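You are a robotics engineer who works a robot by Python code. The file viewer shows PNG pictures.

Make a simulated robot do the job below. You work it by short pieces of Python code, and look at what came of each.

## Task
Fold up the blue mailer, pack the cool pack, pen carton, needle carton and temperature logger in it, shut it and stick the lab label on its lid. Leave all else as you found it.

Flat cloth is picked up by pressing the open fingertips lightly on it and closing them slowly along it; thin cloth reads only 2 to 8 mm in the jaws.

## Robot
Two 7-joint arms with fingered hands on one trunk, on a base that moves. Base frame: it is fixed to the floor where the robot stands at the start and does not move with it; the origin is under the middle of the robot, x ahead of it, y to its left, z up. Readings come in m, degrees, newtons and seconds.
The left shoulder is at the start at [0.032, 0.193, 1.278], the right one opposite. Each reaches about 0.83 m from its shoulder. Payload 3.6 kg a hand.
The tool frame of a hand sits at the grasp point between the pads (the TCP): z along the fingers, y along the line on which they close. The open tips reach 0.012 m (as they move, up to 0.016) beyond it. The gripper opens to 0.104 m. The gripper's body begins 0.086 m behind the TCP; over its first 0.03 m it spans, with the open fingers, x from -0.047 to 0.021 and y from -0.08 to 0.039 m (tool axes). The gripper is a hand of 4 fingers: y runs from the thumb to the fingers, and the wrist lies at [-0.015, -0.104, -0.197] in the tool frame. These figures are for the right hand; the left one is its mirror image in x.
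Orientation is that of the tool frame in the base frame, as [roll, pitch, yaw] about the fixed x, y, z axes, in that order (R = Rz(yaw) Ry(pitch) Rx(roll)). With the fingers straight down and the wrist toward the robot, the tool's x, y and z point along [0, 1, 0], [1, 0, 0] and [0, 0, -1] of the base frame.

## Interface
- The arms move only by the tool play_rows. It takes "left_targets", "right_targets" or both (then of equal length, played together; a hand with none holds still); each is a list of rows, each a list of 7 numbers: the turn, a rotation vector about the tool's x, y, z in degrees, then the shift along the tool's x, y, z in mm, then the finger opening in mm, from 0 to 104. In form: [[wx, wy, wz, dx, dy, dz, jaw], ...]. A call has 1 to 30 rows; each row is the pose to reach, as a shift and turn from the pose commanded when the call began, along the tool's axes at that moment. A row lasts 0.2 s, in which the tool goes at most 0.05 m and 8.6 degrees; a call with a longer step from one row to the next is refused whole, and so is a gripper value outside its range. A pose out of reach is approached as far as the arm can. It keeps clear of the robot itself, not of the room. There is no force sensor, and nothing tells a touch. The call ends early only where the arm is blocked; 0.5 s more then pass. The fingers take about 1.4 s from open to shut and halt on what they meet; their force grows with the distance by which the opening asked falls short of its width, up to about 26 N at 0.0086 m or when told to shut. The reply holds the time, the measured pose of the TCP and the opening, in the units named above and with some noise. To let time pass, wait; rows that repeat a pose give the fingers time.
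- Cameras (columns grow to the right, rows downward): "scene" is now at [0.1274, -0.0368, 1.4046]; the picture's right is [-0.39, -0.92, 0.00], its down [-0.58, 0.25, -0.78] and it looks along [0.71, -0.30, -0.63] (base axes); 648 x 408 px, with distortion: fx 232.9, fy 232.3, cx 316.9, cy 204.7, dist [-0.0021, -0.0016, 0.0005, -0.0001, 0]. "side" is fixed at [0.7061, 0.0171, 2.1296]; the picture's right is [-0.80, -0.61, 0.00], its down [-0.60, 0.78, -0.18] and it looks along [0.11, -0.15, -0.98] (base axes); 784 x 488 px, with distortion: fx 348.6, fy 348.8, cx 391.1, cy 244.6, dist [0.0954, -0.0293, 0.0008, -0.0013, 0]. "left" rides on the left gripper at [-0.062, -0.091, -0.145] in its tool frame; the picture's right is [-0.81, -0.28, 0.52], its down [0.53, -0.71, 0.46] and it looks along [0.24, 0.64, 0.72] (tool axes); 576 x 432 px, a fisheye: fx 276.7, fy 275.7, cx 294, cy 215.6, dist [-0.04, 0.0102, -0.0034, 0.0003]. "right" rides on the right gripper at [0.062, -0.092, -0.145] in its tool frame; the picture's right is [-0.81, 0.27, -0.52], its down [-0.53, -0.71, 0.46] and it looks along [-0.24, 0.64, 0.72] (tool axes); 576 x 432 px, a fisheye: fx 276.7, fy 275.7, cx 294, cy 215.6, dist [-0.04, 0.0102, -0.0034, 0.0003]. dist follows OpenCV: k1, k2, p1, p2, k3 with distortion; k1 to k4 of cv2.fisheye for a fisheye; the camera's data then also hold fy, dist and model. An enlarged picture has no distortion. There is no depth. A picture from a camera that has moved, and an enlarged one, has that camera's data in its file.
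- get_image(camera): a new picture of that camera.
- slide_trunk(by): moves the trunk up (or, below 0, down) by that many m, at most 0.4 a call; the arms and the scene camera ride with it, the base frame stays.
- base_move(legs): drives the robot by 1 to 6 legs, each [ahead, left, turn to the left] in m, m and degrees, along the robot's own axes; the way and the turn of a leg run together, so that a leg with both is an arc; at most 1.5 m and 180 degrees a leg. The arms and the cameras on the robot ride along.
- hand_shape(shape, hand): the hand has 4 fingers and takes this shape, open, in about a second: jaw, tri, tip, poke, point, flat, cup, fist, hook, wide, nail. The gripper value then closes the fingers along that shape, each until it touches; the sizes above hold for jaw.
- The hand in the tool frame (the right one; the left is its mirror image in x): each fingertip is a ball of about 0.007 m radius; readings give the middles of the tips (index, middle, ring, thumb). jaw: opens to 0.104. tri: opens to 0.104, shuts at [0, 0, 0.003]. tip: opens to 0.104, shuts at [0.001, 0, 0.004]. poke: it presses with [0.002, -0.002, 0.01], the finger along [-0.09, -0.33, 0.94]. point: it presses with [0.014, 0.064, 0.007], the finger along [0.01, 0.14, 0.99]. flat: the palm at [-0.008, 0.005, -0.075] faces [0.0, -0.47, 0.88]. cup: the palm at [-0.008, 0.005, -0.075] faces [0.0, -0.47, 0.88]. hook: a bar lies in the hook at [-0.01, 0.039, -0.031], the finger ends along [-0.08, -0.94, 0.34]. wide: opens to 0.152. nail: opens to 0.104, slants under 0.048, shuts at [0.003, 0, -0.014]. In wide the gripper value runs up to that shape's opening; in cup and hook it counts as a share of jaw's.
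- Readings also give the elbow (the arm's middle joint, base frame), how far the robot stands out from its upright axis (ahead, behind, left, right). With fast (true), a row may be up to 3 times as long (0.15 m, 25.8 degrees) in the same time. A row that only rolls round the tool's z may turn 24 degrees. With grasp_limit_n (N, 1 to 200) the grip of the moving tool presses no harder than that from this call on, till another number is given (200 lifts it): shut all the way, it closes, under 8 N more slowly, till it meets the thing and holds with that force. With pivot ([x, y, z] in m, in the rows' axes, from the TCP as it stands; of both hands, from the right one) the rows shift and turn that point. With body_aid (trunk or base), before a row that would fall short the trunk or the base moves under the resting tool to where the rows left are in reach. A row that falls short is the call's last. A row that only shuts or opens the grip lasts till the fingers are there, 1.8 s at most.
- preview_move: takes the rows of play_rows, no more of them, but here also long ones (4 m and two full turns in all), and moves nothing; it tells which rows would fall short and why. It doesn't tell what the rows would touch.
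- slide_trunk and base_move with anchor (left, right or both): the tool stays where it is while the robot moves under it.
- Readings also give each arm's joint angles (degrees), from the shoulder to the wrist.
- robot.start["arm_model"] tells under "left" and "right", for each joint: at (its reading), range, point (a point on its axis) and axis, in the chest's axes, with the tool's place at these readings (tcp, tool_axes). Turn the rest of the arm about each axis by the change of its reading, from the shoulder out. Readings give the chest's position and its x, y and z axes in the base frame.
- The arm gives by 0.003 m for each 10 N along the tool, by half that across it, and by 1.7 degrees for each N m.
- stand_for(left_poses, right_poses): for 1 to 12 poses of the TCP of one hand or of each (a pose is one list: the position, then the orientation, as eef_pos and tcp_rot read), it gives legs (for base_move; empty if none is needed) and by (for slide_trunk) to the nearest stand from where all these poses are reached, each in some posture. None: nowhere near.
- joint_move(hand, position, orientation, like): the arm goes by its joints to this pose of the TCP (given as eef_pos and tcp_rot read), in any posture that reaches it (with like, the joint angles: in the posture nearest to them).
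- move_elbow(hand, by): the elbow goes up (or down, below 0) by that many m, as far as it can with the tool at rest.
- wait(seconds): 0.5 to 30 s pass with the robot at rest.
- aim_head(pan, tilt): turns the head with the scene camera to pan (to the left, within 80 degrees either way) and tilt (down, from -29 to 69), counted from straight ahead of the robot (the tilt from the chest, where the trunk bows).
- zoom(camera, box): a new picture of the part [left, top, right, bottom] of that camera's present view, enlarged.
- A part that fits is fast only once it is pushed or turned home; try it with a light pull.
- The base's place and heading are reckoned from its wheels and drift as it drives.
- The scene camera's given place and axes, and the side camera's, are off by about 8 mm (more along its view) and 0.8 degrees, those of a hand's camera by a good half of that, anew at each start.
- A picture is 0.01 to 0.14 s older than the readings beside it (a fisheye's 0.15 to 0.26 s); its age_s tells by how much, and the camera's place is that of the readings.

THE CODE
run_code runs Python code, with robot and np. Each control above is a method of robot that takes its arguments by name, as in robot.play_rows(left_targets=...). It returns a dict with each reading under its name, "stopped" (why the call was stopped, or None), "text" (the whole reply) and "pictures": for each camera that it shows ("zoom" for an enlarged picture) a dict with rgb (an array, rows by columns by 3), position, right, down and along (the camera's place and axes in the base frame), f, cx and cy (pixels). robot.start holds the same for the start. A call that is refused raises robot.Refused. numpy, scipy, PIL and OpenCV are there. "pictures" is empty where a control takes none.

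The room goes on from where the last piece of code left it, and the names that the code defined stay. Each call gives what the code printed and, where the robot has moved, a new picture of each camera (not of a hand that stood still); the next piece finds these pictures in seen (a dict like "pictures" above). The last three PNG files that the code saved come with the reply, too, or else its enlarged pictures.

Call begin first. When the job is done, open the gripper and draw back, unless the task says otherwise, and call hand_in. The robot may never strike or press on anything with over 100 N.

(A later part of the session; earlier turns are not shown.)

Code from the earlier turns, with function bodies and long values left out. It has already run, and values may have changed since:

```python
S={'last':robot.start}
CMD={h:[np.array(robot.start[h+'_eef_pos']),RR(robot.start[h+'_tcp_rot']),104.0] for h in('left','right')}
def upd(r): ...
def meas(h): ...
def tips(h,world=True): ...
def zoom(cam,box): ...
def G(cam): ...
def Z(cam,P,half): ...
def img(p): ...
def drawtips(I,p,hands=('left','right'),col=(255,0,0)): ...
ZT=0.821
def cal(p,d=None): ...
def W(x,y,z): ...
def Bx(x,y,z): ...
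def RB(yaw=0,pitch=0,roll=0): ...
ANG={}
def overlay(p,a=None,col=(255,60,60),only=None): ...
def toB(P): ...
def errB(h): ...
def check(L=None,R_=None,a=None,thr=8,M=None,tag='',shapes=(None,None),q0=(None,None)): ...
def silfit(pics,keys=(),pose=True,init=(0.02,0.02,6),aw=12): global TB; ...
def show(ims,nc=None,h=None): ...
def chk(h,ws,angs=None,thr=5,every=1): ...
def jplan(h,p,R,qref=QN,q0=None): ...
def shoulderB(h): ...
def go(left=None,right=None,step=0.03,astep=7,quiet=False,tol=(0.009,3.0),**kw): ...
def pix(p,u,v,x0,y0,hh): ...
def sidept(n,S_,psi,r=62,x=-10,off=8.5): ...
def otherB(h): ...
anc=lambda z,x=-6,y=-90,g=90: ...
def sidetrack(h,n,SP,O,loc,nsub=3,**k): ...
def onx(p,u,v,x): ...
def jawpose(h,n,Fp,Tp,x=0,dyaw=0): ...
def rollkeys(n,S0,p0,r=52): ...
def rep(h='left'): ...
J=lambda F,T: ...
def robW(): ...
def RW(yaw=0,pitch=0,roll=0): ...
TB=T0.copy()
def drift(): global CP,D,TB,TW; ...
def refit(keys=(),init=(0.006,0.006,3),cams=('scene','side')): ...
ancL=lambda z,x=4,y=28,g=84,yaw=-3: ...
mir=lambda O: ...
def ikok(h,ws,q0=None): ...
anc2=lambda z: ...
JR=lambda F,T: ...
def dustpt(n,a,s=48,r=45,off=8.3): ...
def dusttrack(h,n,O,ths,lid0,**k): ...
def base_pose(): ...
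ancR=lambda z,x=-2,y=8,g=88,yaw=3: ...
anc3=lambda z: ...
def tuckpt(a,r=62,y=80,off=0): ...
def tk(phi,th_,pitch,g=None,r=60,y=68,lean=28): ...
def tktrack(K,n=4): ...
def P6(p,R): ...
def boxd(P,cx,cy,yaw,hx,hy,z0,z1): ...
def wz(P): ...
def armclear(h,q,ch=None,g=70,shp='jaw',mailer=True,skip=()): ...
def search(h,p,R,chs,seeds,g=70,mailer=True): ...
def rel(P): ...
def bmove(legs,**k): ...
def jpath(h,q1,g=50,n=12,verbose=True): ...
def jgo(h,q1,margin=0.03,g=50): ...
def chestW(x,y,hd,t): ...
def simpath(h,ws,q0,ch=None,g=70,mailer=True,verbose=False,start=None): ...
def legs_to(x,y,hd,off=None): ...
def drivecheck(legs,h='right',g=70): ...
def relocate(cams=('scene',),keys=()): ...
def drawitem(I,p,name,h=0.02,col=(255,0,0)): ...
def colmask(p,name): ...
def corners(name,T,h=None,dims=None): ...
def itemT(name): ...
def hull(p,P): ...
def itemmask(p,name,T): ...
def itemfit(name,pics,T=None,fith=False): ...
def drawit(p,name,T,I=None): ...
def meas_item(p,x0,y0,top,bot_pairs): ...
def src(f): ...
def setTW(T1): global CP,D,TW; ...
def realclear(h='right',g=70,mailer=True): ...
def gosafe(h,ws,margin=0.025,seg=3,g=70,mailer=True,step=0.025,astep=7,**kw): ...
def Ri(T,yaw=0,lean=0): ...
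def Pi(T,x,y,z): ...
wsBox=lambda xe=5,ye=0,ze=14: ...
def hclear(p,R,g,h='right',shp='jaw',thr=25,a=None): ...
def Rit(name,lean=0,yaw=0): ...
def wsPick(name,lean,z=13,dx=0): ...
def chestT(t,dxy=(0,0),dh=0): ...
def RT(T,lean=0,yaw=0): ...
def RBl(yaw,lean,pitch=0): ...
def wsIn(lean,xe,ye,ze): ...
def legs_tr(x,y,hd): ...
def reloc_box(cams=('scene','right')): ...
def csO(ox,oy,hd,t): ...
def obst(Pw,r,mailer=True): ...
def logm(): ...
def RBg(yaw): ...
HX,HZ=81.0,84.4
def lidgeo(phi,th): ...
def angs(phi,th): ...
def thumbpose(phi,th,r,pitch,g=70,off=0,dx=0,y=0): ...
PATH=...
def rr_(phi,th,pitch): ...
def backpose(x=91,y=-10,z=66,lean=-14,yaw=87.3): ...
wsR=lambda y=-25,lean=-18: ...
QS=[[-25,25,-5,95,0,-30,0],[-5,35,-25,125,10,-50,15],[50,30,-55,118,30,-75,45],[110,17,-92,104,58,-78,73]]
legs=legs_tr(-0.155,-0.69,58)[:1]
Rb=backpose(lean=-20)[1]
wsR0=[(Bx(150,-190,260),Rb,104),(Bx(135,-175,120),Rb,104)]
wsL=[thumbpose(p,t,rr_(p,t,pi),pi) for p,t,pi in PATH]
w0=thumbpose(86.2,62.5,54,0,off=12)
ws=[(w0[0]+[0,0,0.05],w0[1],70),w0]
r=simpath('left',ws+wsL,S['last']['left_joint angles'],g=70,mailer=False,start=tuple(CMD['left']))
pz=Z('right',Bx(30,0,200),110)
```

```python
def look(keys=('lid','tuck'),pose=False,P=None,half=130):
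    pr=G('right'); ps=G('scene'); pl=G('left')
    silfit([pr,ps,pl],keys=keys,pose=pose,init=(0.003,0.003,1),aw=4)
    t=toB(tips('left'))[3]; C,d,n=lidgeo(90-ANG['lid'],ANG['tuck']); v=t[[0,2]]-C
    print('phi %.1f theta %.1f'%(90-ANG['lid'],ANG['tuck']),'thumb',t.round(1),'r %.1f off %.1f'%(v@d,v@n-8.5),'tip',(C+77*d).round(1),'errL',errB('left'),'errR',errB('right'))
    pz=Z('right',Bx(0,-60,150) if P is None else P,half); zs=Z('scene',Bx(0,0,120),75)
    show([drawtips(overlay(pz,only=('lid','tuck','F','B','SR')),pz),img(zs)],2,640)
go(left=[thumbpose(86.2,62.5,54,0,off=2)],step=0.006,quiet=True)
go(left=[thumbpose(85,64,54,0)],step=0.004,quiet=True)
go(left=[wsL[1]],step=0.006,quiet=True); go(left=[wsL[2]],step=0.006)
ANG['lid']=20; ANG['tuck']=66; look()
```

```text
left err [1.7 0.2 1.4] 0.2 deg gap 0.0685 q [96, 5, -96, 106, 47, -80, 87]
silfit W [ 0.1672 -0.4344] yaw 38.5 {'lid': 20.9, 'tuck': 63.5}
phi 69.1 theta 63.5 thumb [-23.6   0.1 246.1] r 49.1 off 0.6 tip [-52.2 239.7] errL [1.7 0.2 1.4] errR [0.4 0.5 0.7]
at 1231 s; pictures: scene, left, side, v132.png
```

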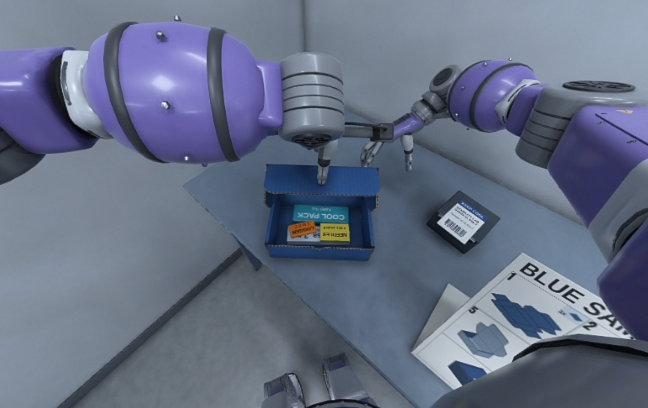

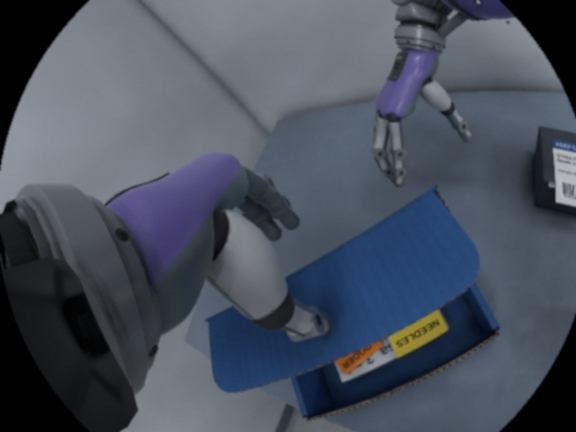

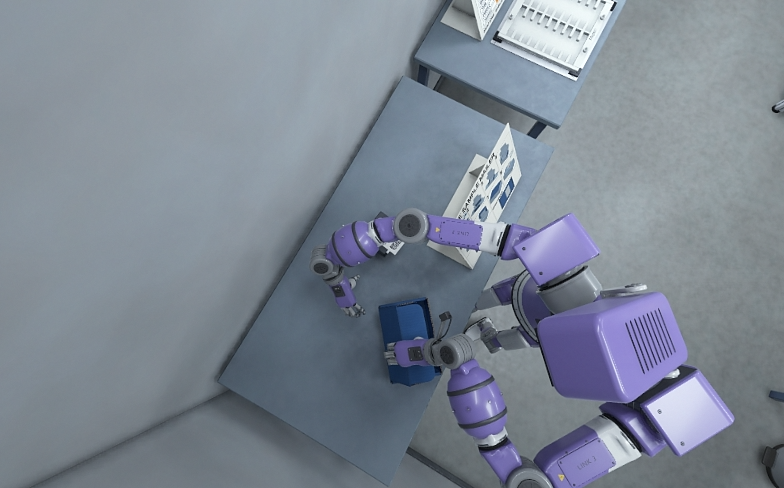

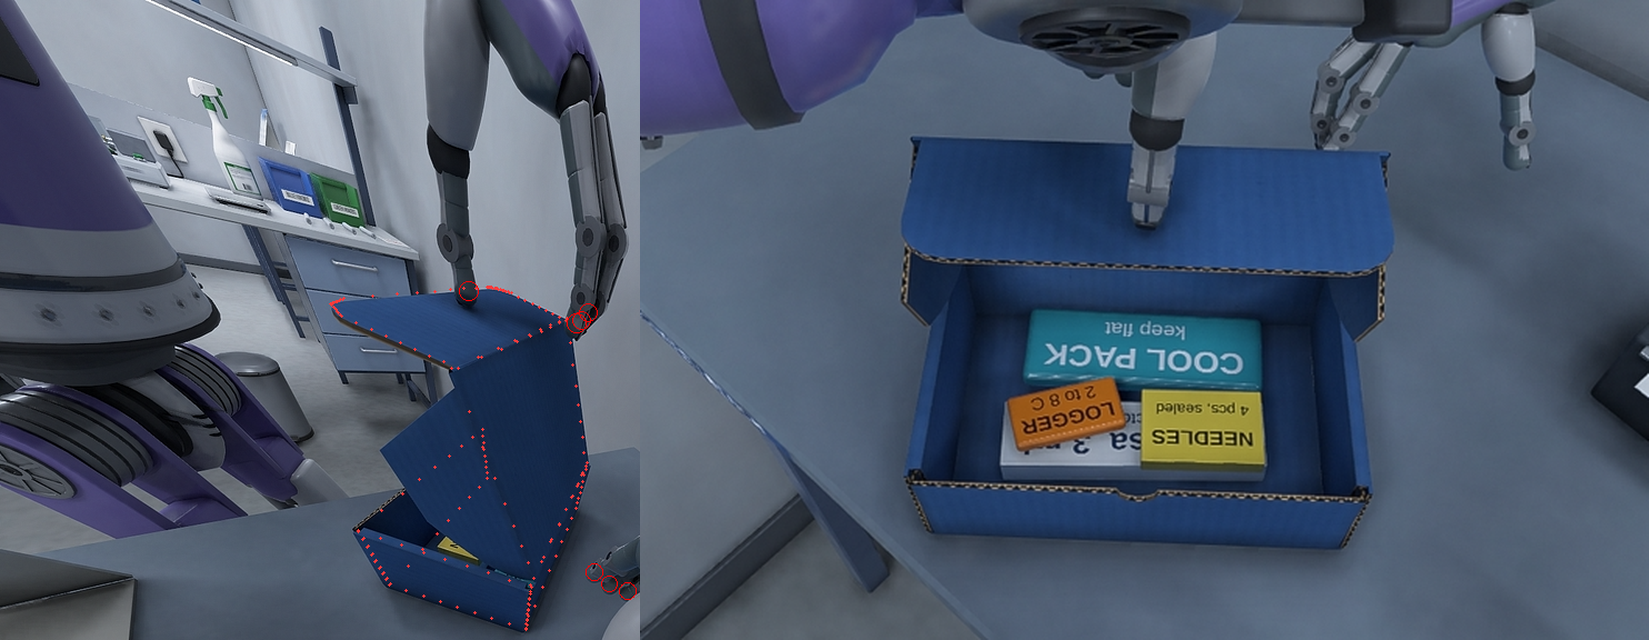

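```python
go(left=[wsL[3]],step=0.006,quiet=True); go(left=[wsL[4]],step=0.006)
ANG['lid']=35; ANG['tuck']=68; look(pose=True,P=Bx(0,-100,130),half=90)
```

```text
left err [0.4 0.3 0.9] 0.0 deg gap 0.0692 q [93, 6, -103, 116, 34, -84, 98]
silfit W [ 0.1662 -0.4361] yaw 38.1 {'lid': 34.2, 'tuck': 69.8}
phi 55.8 theta 69.8 thumb [-59.2   0.5 209.5] r 51.2 off -1.9 tip [-82.6 196.8] errL [0.4 0.3 0.9] errR [0.3 0.5 0.8]
at 1238 s; pictures: scene, left, side, v133.png
```

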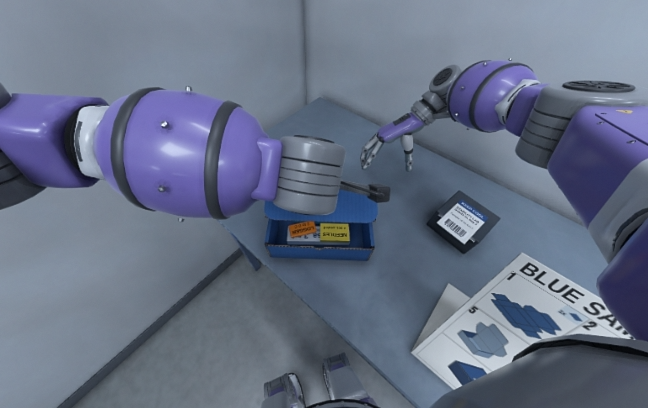

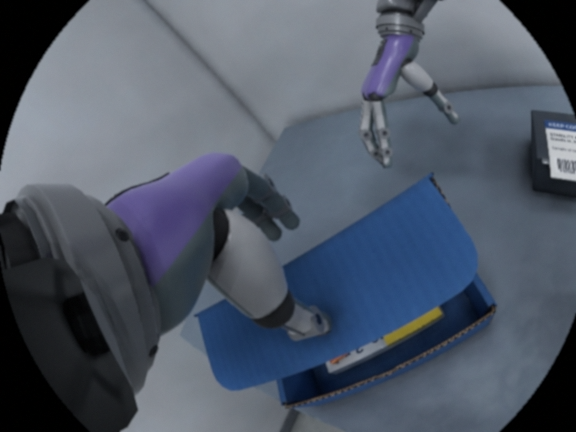

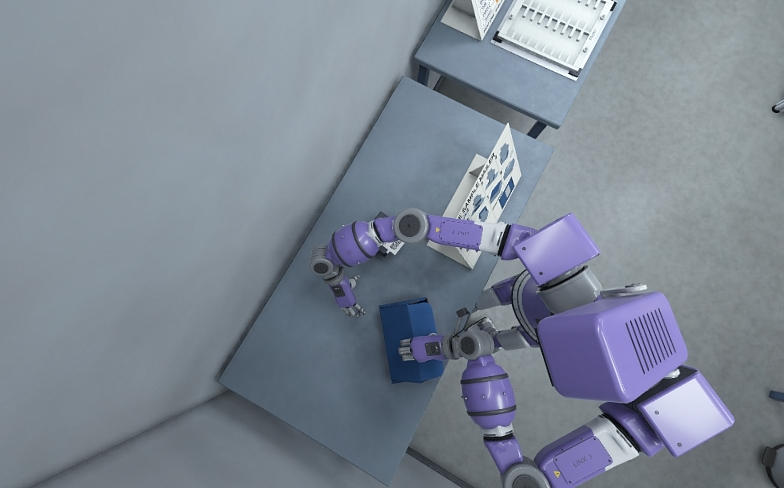

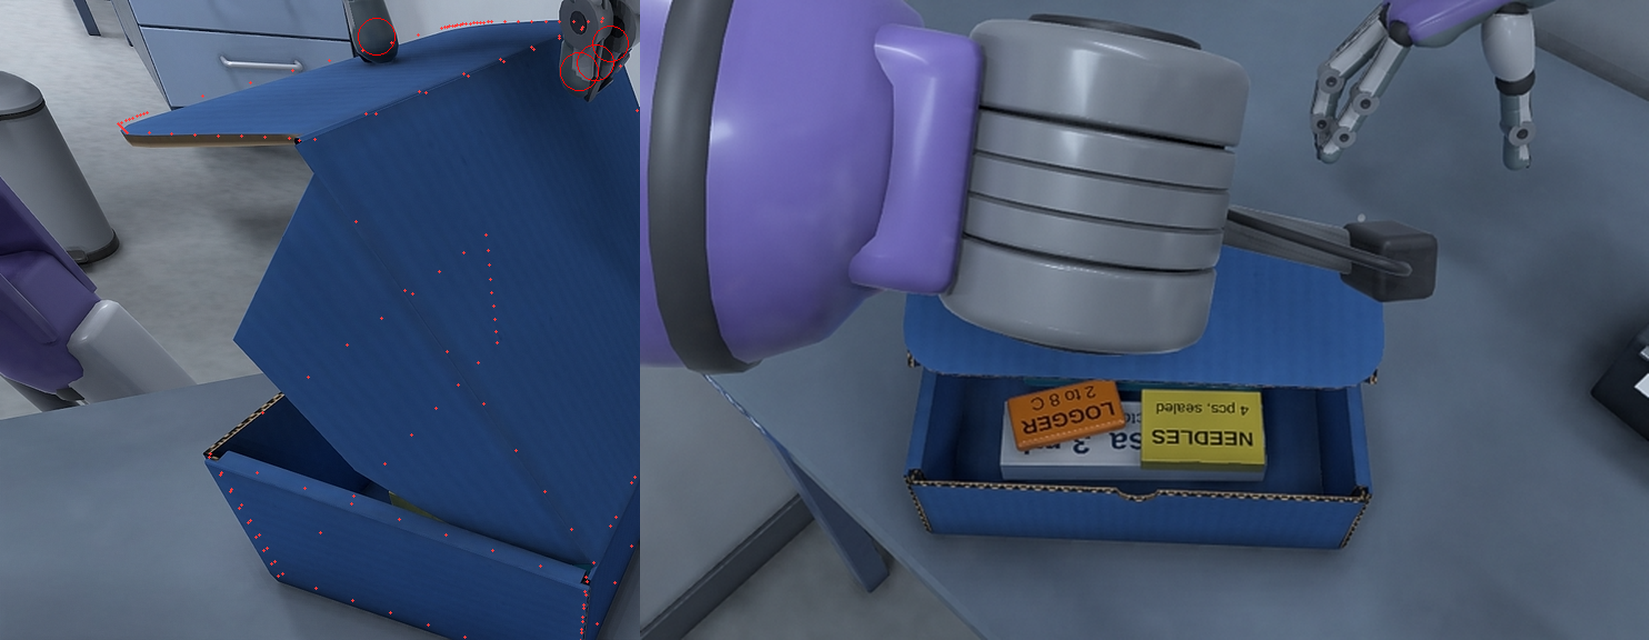

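```python
ws=[backpose(x=118,y=-70,z=105,lean=-20),backpose(x=112,y=-8,z=68,lean=-20),backpose(x=96,y=-8,z=66,lean=-20)]
r=simpath('right',ws,S['last']['right_joint angles'],g=104,mailer=False,start=tuple(CMD['right'])); print(r); assert r[0][0]>0.04
for w in ws: check(None,w,thr=12)
gosafe('right',ws,g=104,mailer=False,step=0.02,seg=5)
print(toB(tips('right')).round(1).tolist())
pz=Z('right',Bx(84,-10,66),130); show([drawtips(overlay(pz,only=('B','lid')),pz,('right',)),img(Z('side',Bx(60,0,80),45))],2,640)
```

```text
((0.085, 'card', 'upper', 2), 32, [[75, 45, -89, 54, 130, -69, -68], [73, 35, -89, 47, 129, -65, -67], [72, 38, -90, 55, 129, -61, -64]])
 R q=[75, 45, -89, 54, 130, -69, -68]
 R q=[73, 35, -89, 47, 130, -64, -67]
 R q=[72, 38, -90, 55, 129, -61, -64] |B:idxtip 7,thbtip 7,idx2 8 |lid:idx2 11,thb2 12
q [75, 45, -88, 54, 129, -69, -68] elbow [ 0.305 -0.692  0.393] {}
q [72, 35, -87, 47, 127, -65, -66] elbow [ 0.279 -0.65   0.368] {'card': (0.088, 'upper')}
q [72, 38, -90, 55, 128, -61, -64] elbow [ 0.286 -0.666  0.372] {'card': (0.084, 'upper')}
[[93.4, 50.5, 66.5], [108.9, 49.2, 60.0], [125.9, 49.0, 59.0], [95.3, -67.0, 66.5]]
at 1244 s; pictures: scene, right, side, v134.png
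```

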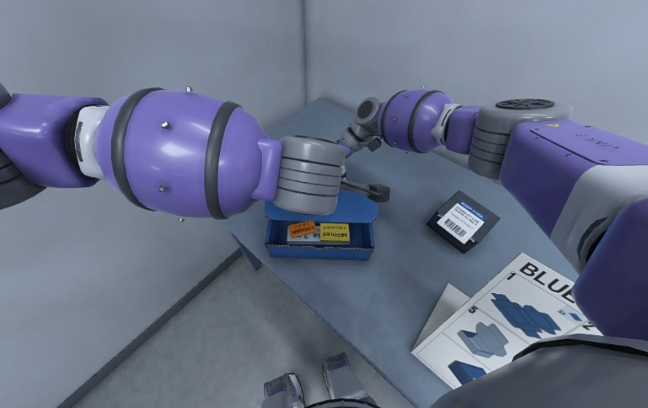

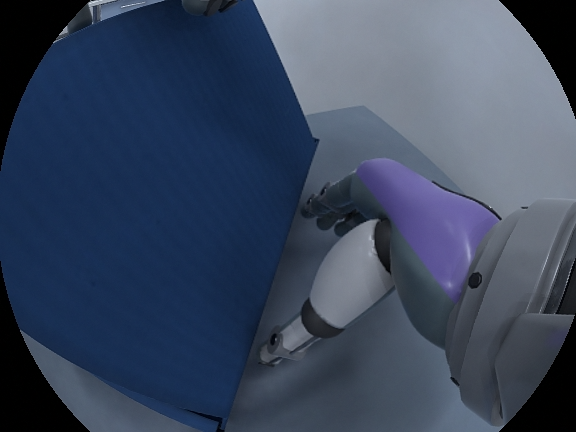

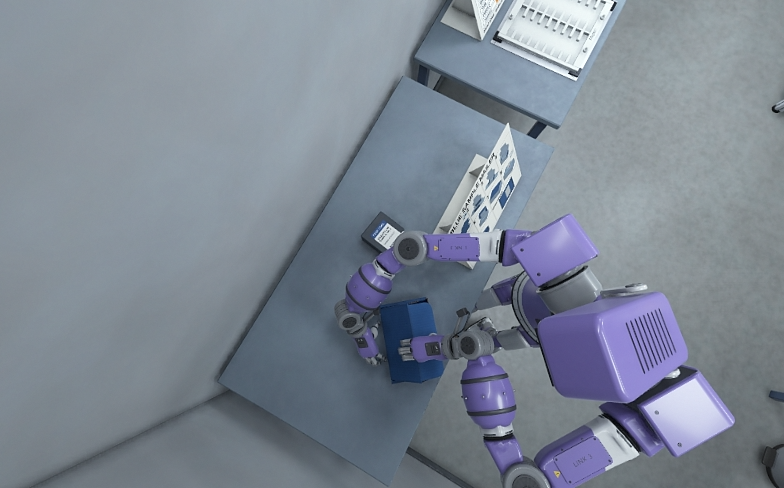

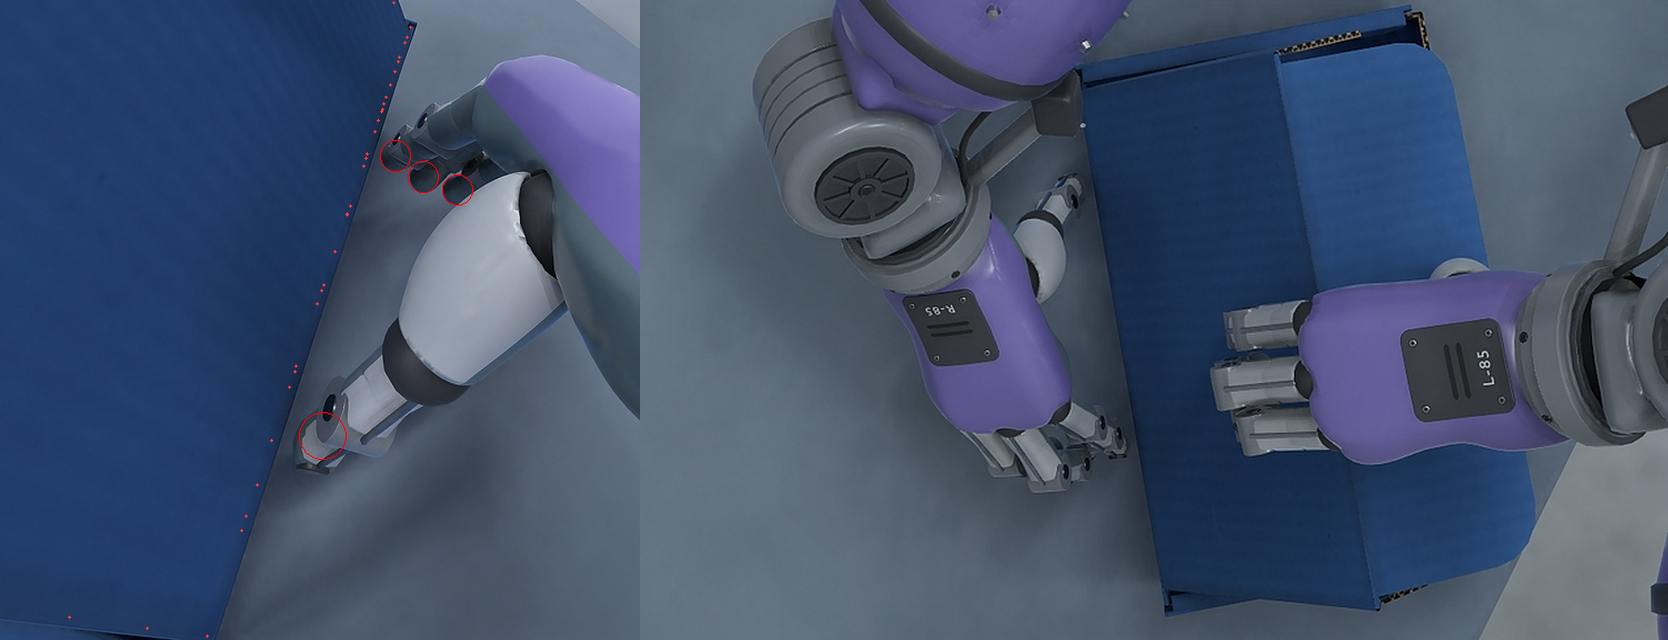

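```python
go(right=[backpose(x=91.5,y=-8,z=66,lean=-20,yaw=86.6)],step=0.003); print(toB(tips('right')).round(1).tolist())
def look2(pose=True,keys=('lid','tuck')):
    pr=G('right'); ps=G('scene'); pl=G('left'); T0=TB.copy()
    silfit([pr,ps,pl],keys=keys,pose=pose,init=(0.002,0.002,0.7),aw=3); print('B shift',((np.linalg.inv(T0)@TB)[:2,3]*1000).round(1))
    t=toB(tips('left'))[3]; C,d,n=lidgeo(90-ANG['lid'],ANG['tuck']); v=t[[0,2]]-C
    print('phi %.1f theta %.1f'%(90-ANG['lid'],ANG['tuck']),'thumb',t.round(1),'r %.1f off %.1f'%(v@d,v@n-8.5),'tip',(C+77*d).round(1),'errL',errB('left'),'errR',errB('right'),'Rtips',toB(tips('right'))[[0,3],0].round(1))
    pz=Z('left',Bx(-75,-50,110),110); zs=Z('scene',Bx(-50,0,110),62); zd=Z('side',Bx(-40,-60,110),30)
    show([drawtips(overlay(pz,only=('tuck','F')),pz,('left',)),overlay(zs,only=('tuck','F'))],2,600); show([img(zd)],1,600)
for k in(5,6,7):
    p,t,pi=PATH[k]; go(left=[thumbpose(p,t-2,rr_(p,t,pi),pi)],step=0.005,quiet=True); print(p,t,errB('left'),errB('right'),toB(tips('right'))[[0,3],0].round(1))
ANG['lid']=50; ANG['tuck']=91; look2()
```

```text
right err [-0.1 -0.8 -0.2] 0.3 deg gap 0.098 q [72, 39, -90, 57, 128, -60, -63]
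[[92.0, 50.4, 66.4], [107.4, 48.8, 59.9], [124.5, 48.4, 58.8], [92.3, -67.2, 66.6]]
50 77 [ 0.1  0.7 -0.1] [-0.  -0.6 -0.1] [92.  92.5]
45 85 [0.1 0.  0.9] [ 0.  -0.6  0.1] [92.1 92.5]
40 93 [0.7 0.  0.5] [-0.  -0.7  0. ] [92.  93.7]
silfit W [ 0.1687 -0.4346] yaw 38.0 {'lid': 49.8, 'tuck': 87.8}
B shift [ 2.9 -0.4]
phi 40.2 theta 87.8 thumb [-79.   -0.  155.7] r 49.1 off -0.4 tip [-91.8 129.7] errL [0.7 0.  0.5] errR [-0.  -0.7  0. ] Rtips [89.1 90.9]
at 1253 s; pictures: scene, left, side, v135.png, v136.png
```

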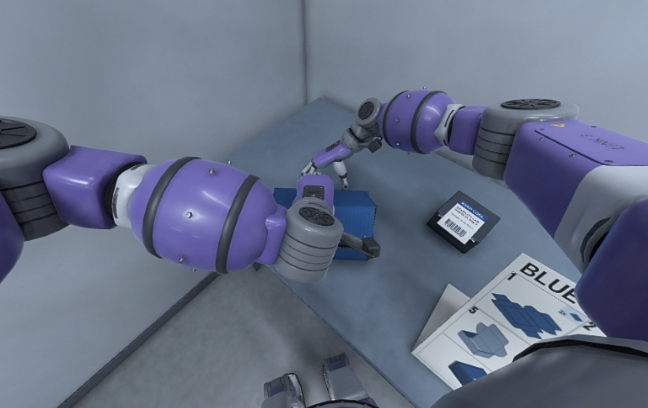

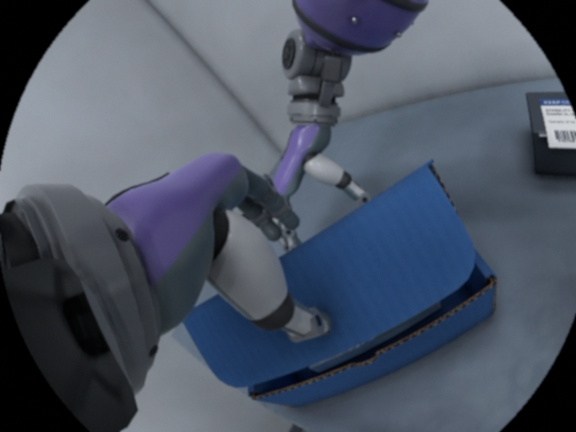

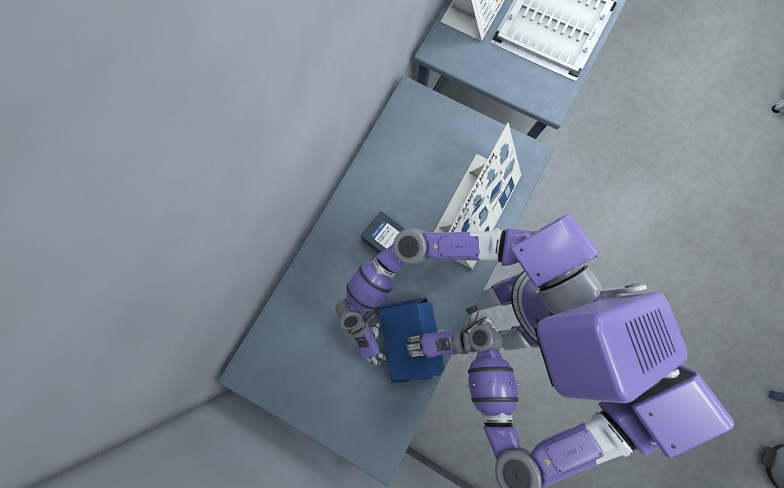

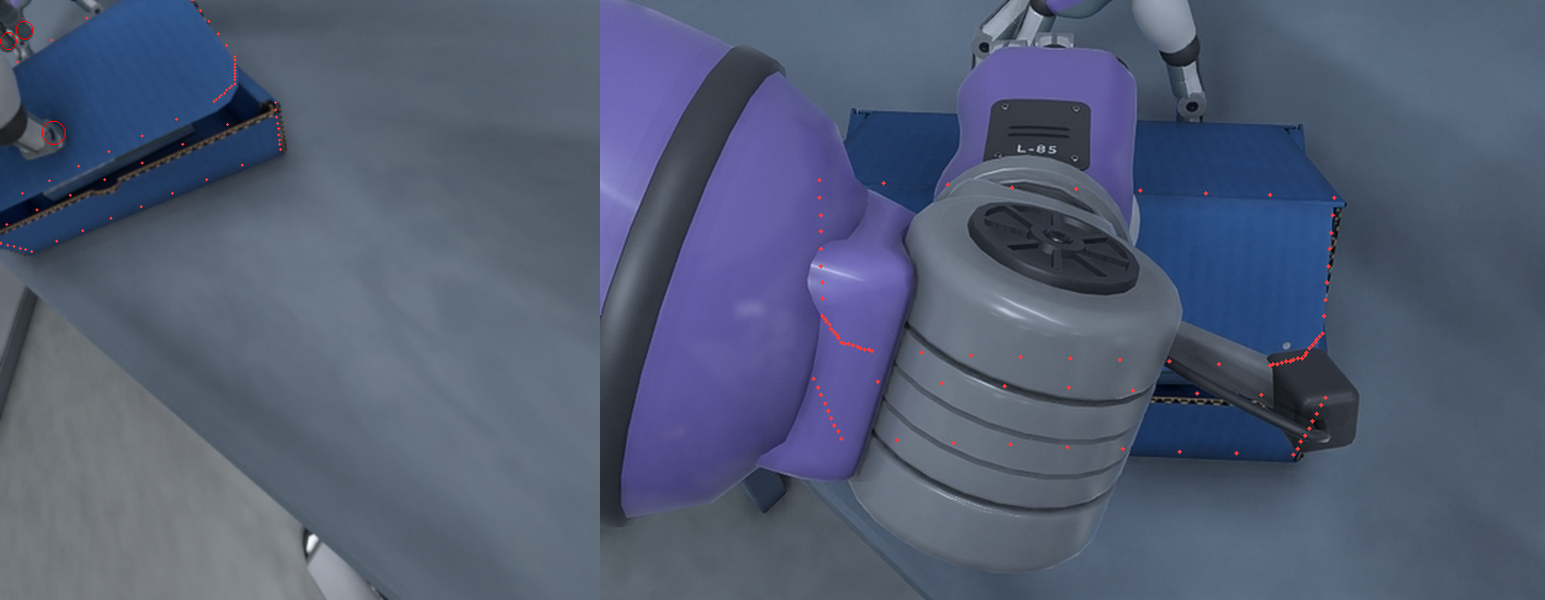

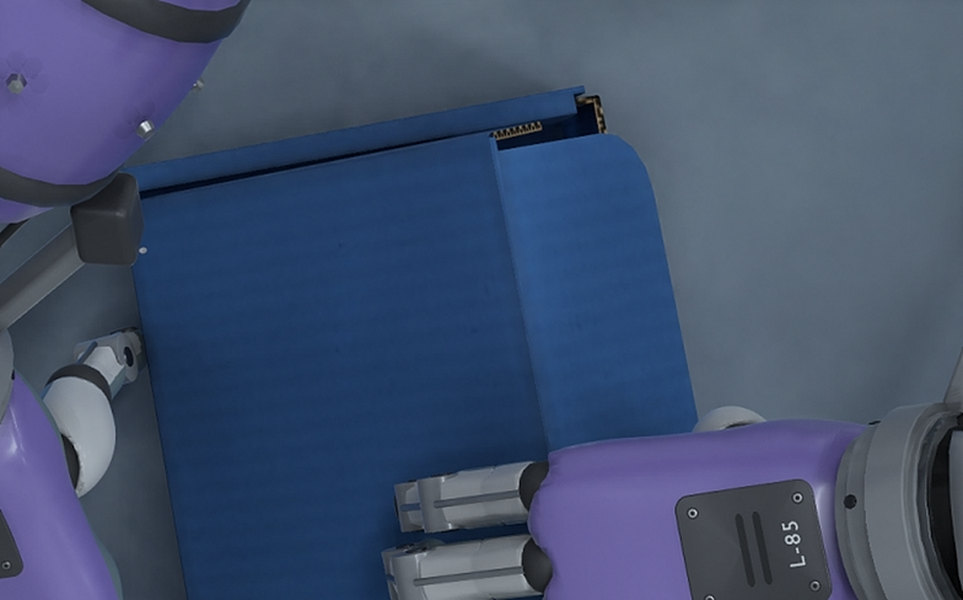

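```python
for p,t,pi in((38,95,17.5),(36,100,19),(34,103,20)):
    go(left=[thumbpose(p,t,rr_(p,t,pi)+2,pi)],step=0.004,quiet=True); print(p,t,errB('left'),errB('right'),toB(tips('right'))[[0,3],0].round(1),toB(tips('left'))[3].round(1))
ANG['lid']=56; ANG['tuck']=102
def look3(pose=True,keys=('lid','tuck')):
    pr=G('right'); ps=G('scene'); pl=G('left'); T0=TB.copy()
    silfit([pr,ps,pl],keys=keys,pose=pose,init=(0.002,0.002,0.7),aw=3); print('B shift',((np.linalg.inv(T0)@TB)[:2,3]*1000).round(1))
    t=toB(tips('left'))[3]; C,d,n=lidgeo(90-ANG['lid'],ANG['tuck']); v=t[[0,2]]-C
    print('phi %.1f theta %.1f'%(90-ANG['lid'],ANG['tuck']),'thumb',t.round(1),'r %.1f off %.1f'%(v@d,v@n-8.5),'tip',(C+77*d).round(1),'errL',errB('left'),'errR',errB('right'),'Rtips',toB(tips('right'))[[0,3],0].round(1))
    pz=cal(zoom('left',[250,150,530,430])); zs=Z('scene',Bx(-60,-70,110),36); zd=Z('side',Bx(-50,-70,100),22)
    show([drawtips(overlay(pz,only=('tuck','F')),pz,('left',)),overlay(zs,only=('tuck','F'))],2,680); show([img(zd)],1,600)
look3()
```

```text
38 95 [-0.3  0.   0.8] [ 0.1 -0.7  0. ] [89.2 89.3] [-78.   -0.4 146.6]
36 100 [-1.3  1.4  1.3] [ 0.2 -0.8 -0.1] [89.3 88.7] [-79.4   0.7 138.7]
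34 103 [-0.1  1.5  0.1] [ 0.3 -0.7  0.1] [89.3 88.7] [-76.4   1.9 131.2]
silfit W [ 0.1687 -0.4351] yaw 38.2 {'lid': 56.1, 'tuck': 102.0}
B shift [-0.3 -0.4]
phi 33.9 theta 102.0 thumb [-76.1   2.4 131.2] r 48.0 off -0.0 tip [-79.1 101.1] errL [-0.1  1.5  0.1] errR [ 0.3 -0.7  0.1] Rtips [89.7 88.9]
at 1260 s; pictures: scene, left, side, v137.png, v138.png
```

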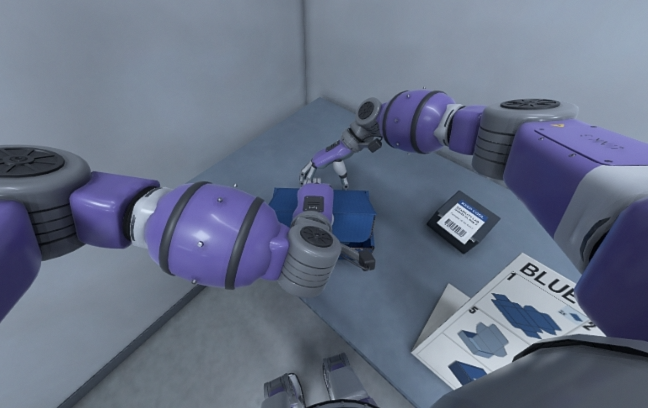

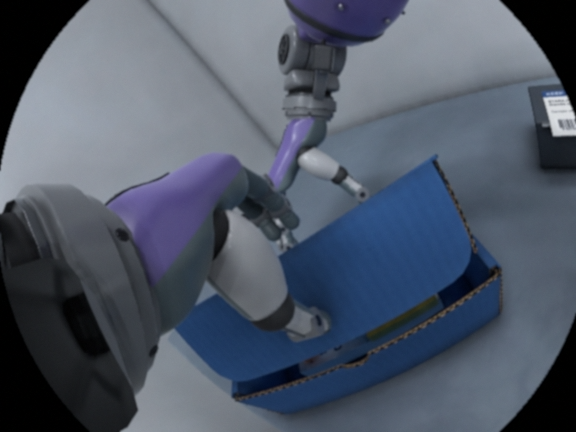

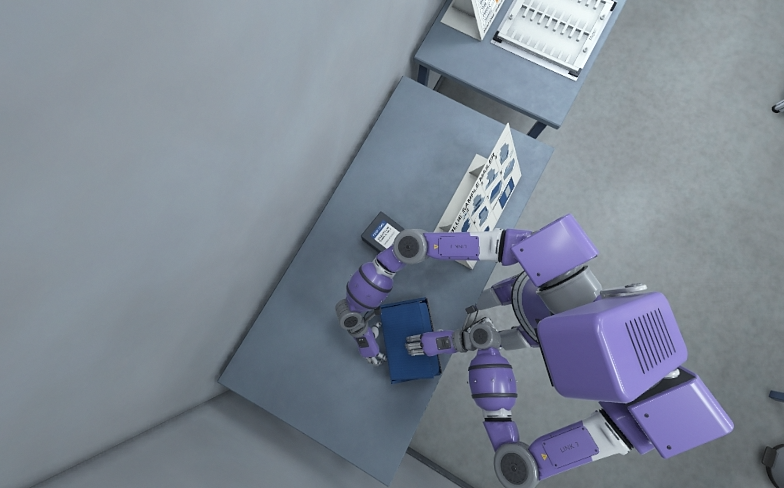

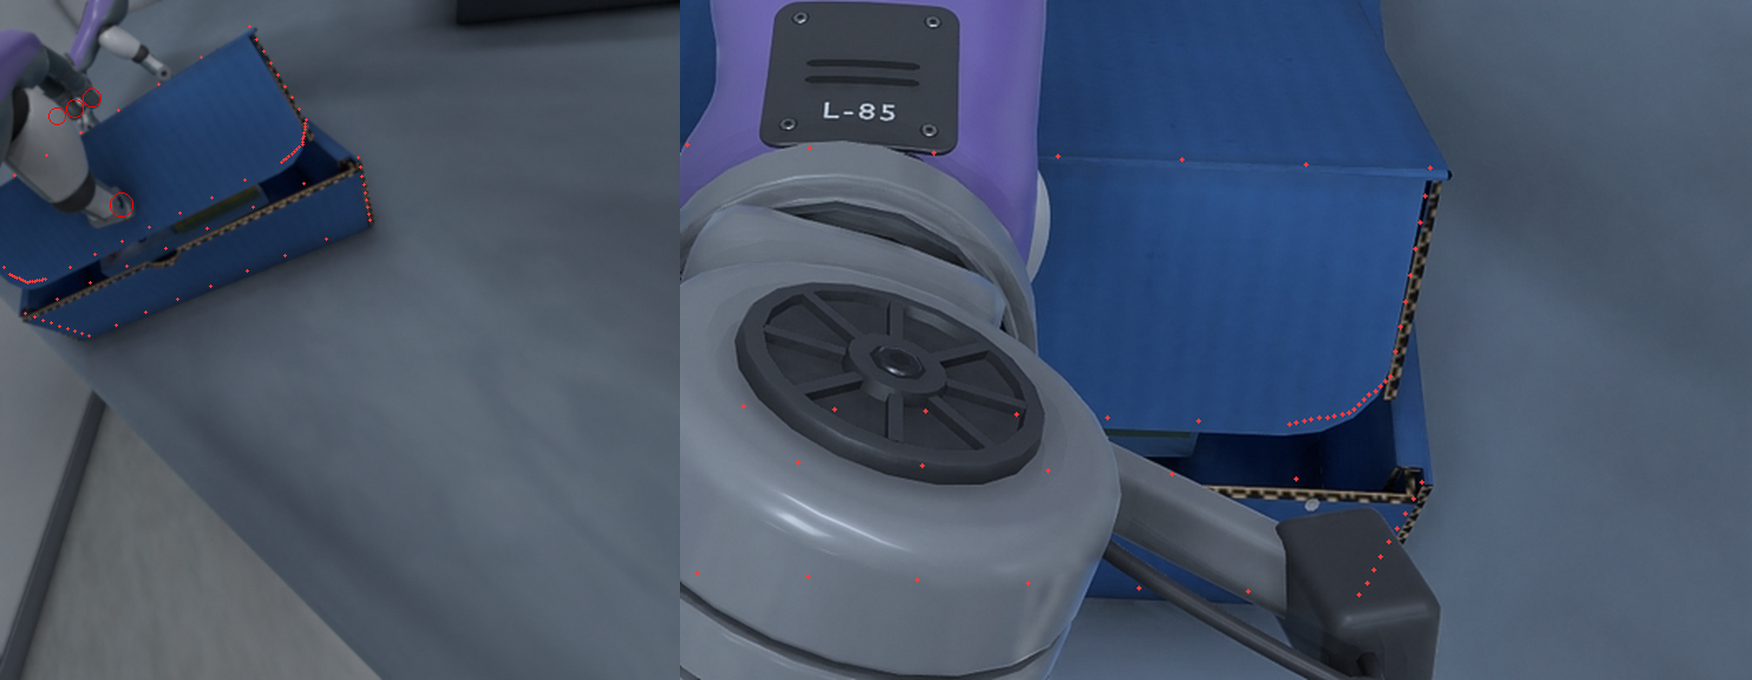

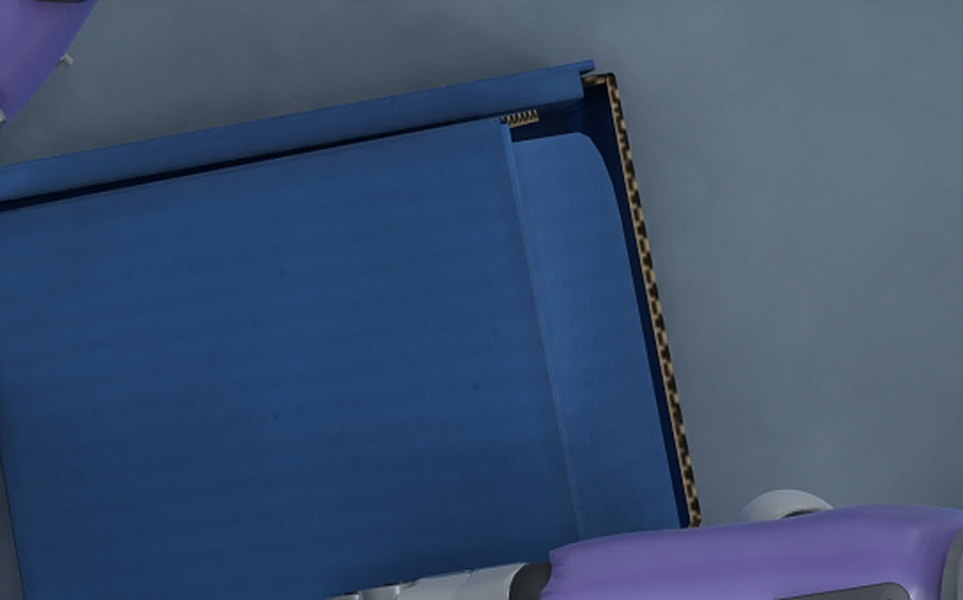

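```python
for p,t,pi in((31,103,22),(28,103,23.5),(25,103,24.5),(22.5,102.5,25)):
    go(left=[thumbpose(p,t,rr_(p,t,pi)+2,pi)],step=0.004,quiet=True); print(p,t,errB('left'),errB('right'),toB(tips('right'))[[0,3],0].round(1),toB(tips('left'))[3].round(1))
ANG['lid']=67.5; ANG['tuck']=102
look3()
```

```text
31 103 [-0.2  1.3  1.1] [ 0.3 -0.8  0.2] [89.7 88.8] [-78.    1.3 125.5]
28 103 [-0.2  1.   0.4] [ 0.3 -0.8 -0.1] [89.7 88.8] [-80.1   1.1 115.5]
25 103 [-0.4  0.2  1.2] [ 0.4 -0.9  0.1] [89.8 88.9] [-81.7   0.3 108.4]
22.5 102.5 [-1.1  0.3 -1. ] [ 0.3 -0.8  0. ] [89.6 89. ] [-83.7   0.4  99.6]
silfit W [ 0.169  -0.4355] yaw 38.1 {'lid': 64.0, 'tuck': 104.1}
B shift [-0.  -0.5]
phi 26.0 theta 104.1 thumb [-83.7   0.8  99.6] r 57.6 off 2.3 tip [-77.1  78.4] errL [-1.1  0.3 -1. ] errR [ 0.3 -0.8  0. ] Rtips [89.6 89.1]
at 1268 s; pictures: scene, left, side, v139.png, v140.png
```

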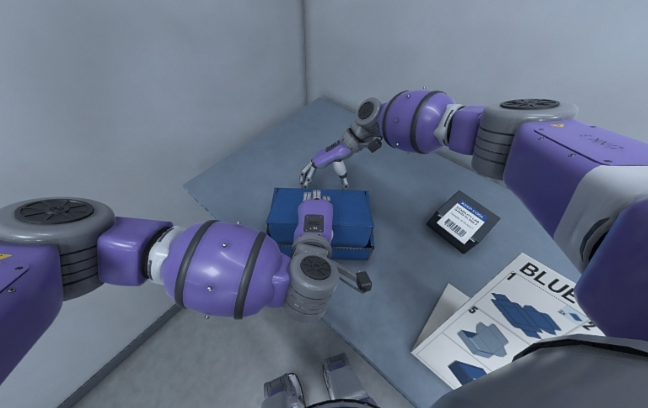

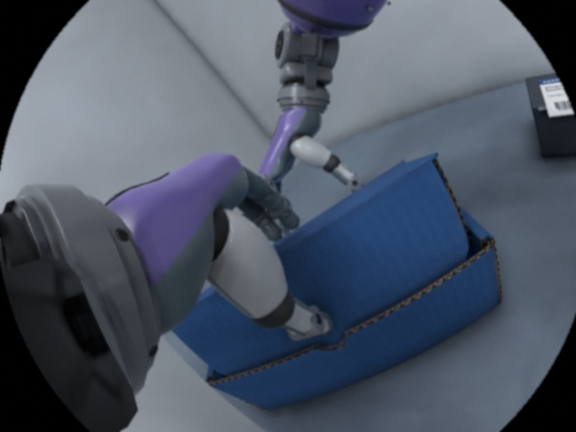

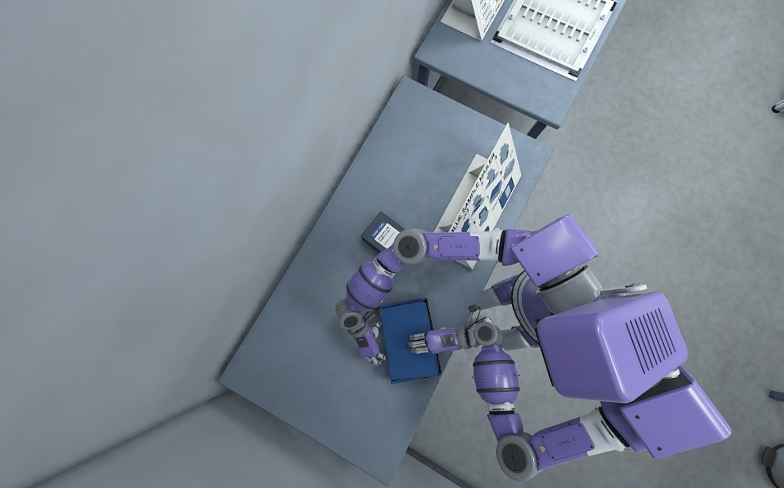

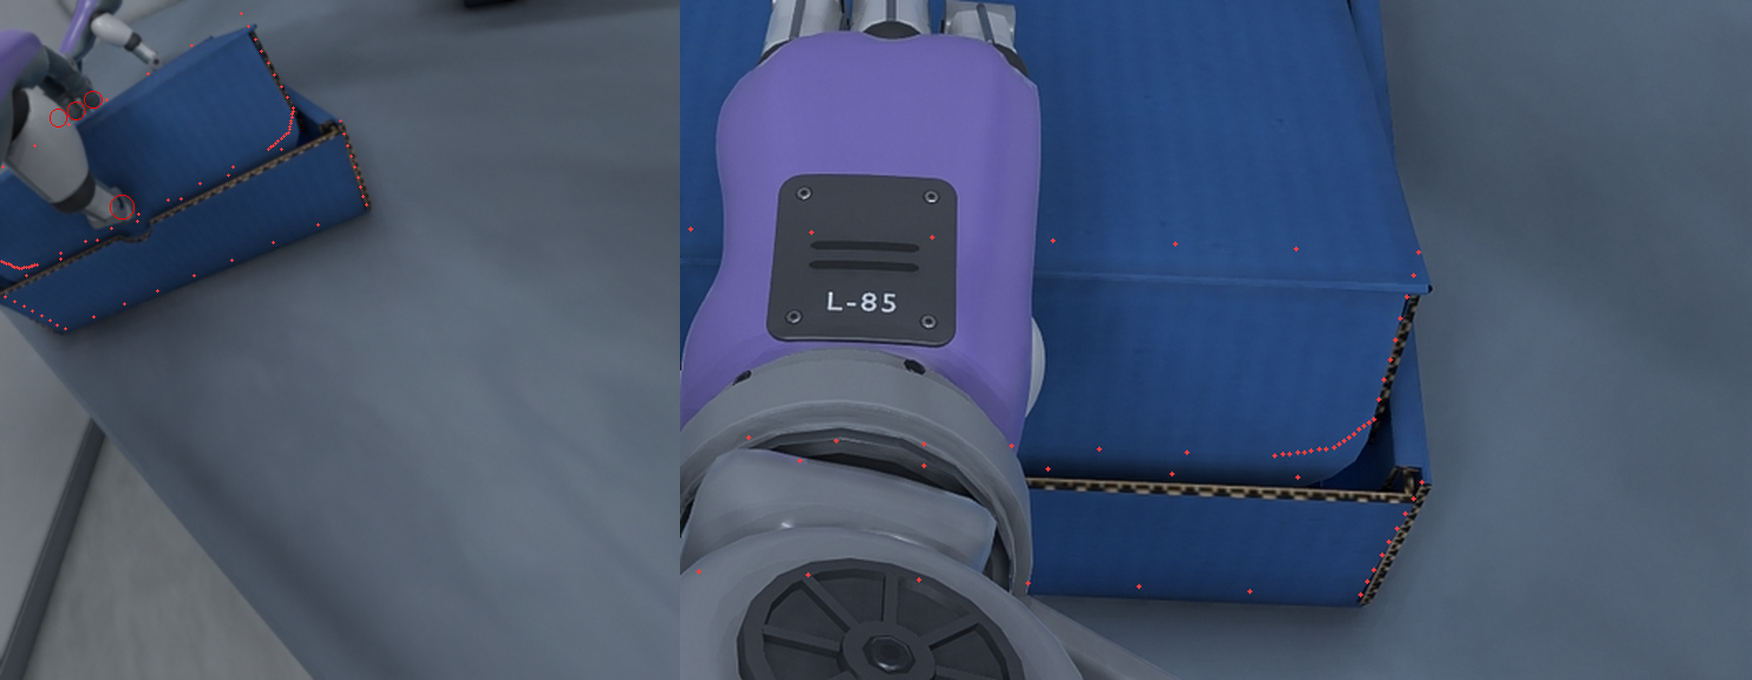

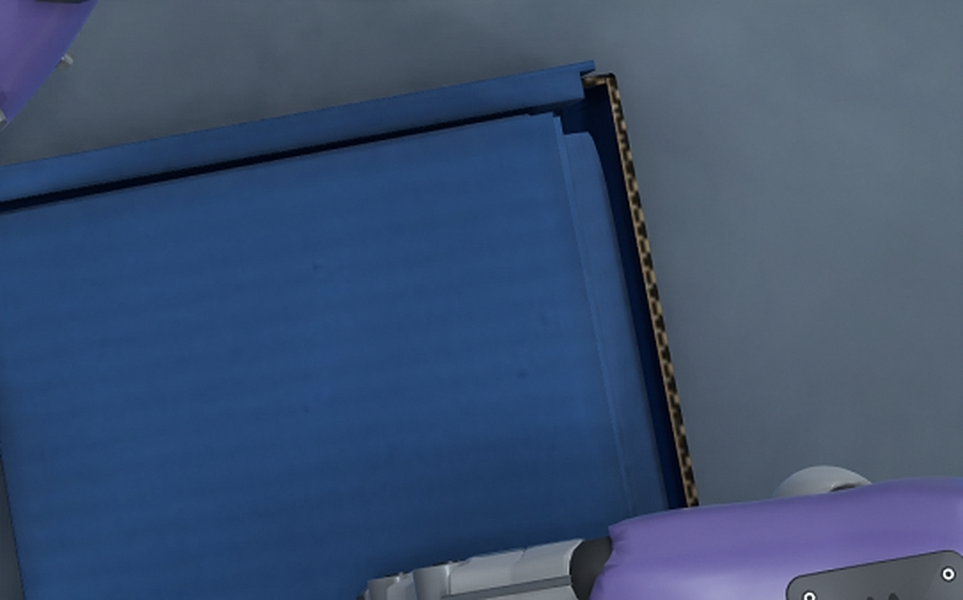

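```python
ANG['lid']=68; ANG['tuck']=102
def fingerpose(phi,s,pitch,g,off=0,y=0):
    f=np.radians(phi); c=np.array([HX,HZ])+s*np.array([-np.cos(f),np.sin(f)])+(9.5+off)*np.array([np.sin(f),np.cos(f)]); R=RB(0,pitch)
    return (Bx(c[0],y,c[1])-R@np.array([0,(g/2+7)*0.001,0.004]),R,g)
t=toB(tips('left')); print(t.round(1).tolist())
f=np.radians(22); v=t[1,[0,2]]-[HX,HZ]; s0=v@[-np.cos(f),np.sin(f)]; print('s',s0,'normal',v@[np.sin(f),np.cos(f)])
w=thumbpose(22.5,102.5,rr_(22.5,102.5,25)+2,21); go(left=[w],step=0.003,astep=2)
t=toB(tips('left')); v=t[1,[0,2]]-[HX,HZ]; s0=v@[-np.cos(f),np.sin(f)]; nn=v@[np.sin(f),np.cos(f)]; print('s',s0,'normal',nn)
ws=[fingerpose(22,s0,17,78,off=min(nn-9.5,0)),fingerpose(21,s0,12,88),fingerpose(17,s0,10,92)]
for w,p in zip(ws,(22,21,17)): print(hclear(w[0],w[1],w[2],'left',thr=15,a=angs(p,100)))
assert ikok('left',ws)
for w in ws: go(left=[w],step=0.004,astep=2.5); print(toB(tips('left')).round(1).tolist())
ANG['lid']=73; ANG['tuck']=98
pz=cal(zoom('left',[250,150,530,430])); zs=Z('scene',Bx(-60,-70,110),36); zd=Z('side',Bx(-50,-70,100),22)
show([drawtips(overlay(pz,only=('tuck','F')),pz,('left',)),overlay(zs,only=('tuck','F'))],2,680)
```

```text
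[[-6.1, -5.4, 134.4], [-6.1, 11.6, 134.6], [-6.8, 27.3, 138.1], [-83.7, 0.8, 99.6]]
s 99.52829735172004 normal 13.890885386386586
left err [0.  0.  0.7] 0.1 deg gap 0.0728 q [72, 8, -113, 114, -3, -89, 102]
s 95.19512783368293 normal 11.73731388115921
 F:thbtip 13 lid:midtip 2 tuck:thbtip 11
 lid:midtip 2
 lid:midtip 2
left err [1.  0.9 0.6] 0.2 deg gap 0.0758 q [72, 8, -111, 115, 2, -88, 100]
[[-2.5, -6.1, 129.1], [-2.8, 12.3, 128.9], [-3.8, 27.4, 133.5], [-91.7, 0.7, 103.7]]
left err [-0.6  0.3  0.2] 0.2 deg gap 0.0867 q [73, 8, -108, 116, 8, -88, 98]
[[-3.4, -5.2, 127.6], [-4.5, 11.5, 128.6], [-5.3, 27.1, 131.9], [-105.8, 0.2, 106.3]]
left err [0.9 0.4 1.8] 0.5 deg gap 0.0923 q [73, 8, -109, 115, 10, -87, 98]
[[-5.6, -6.2, 123.8], [-3.6, 11.8, 123.6], [-6.5, 28.2, 127.3], [-111.9, 0.2, 106.0]]
at 1274 s; pictures: scene, left, side, v141.png
```

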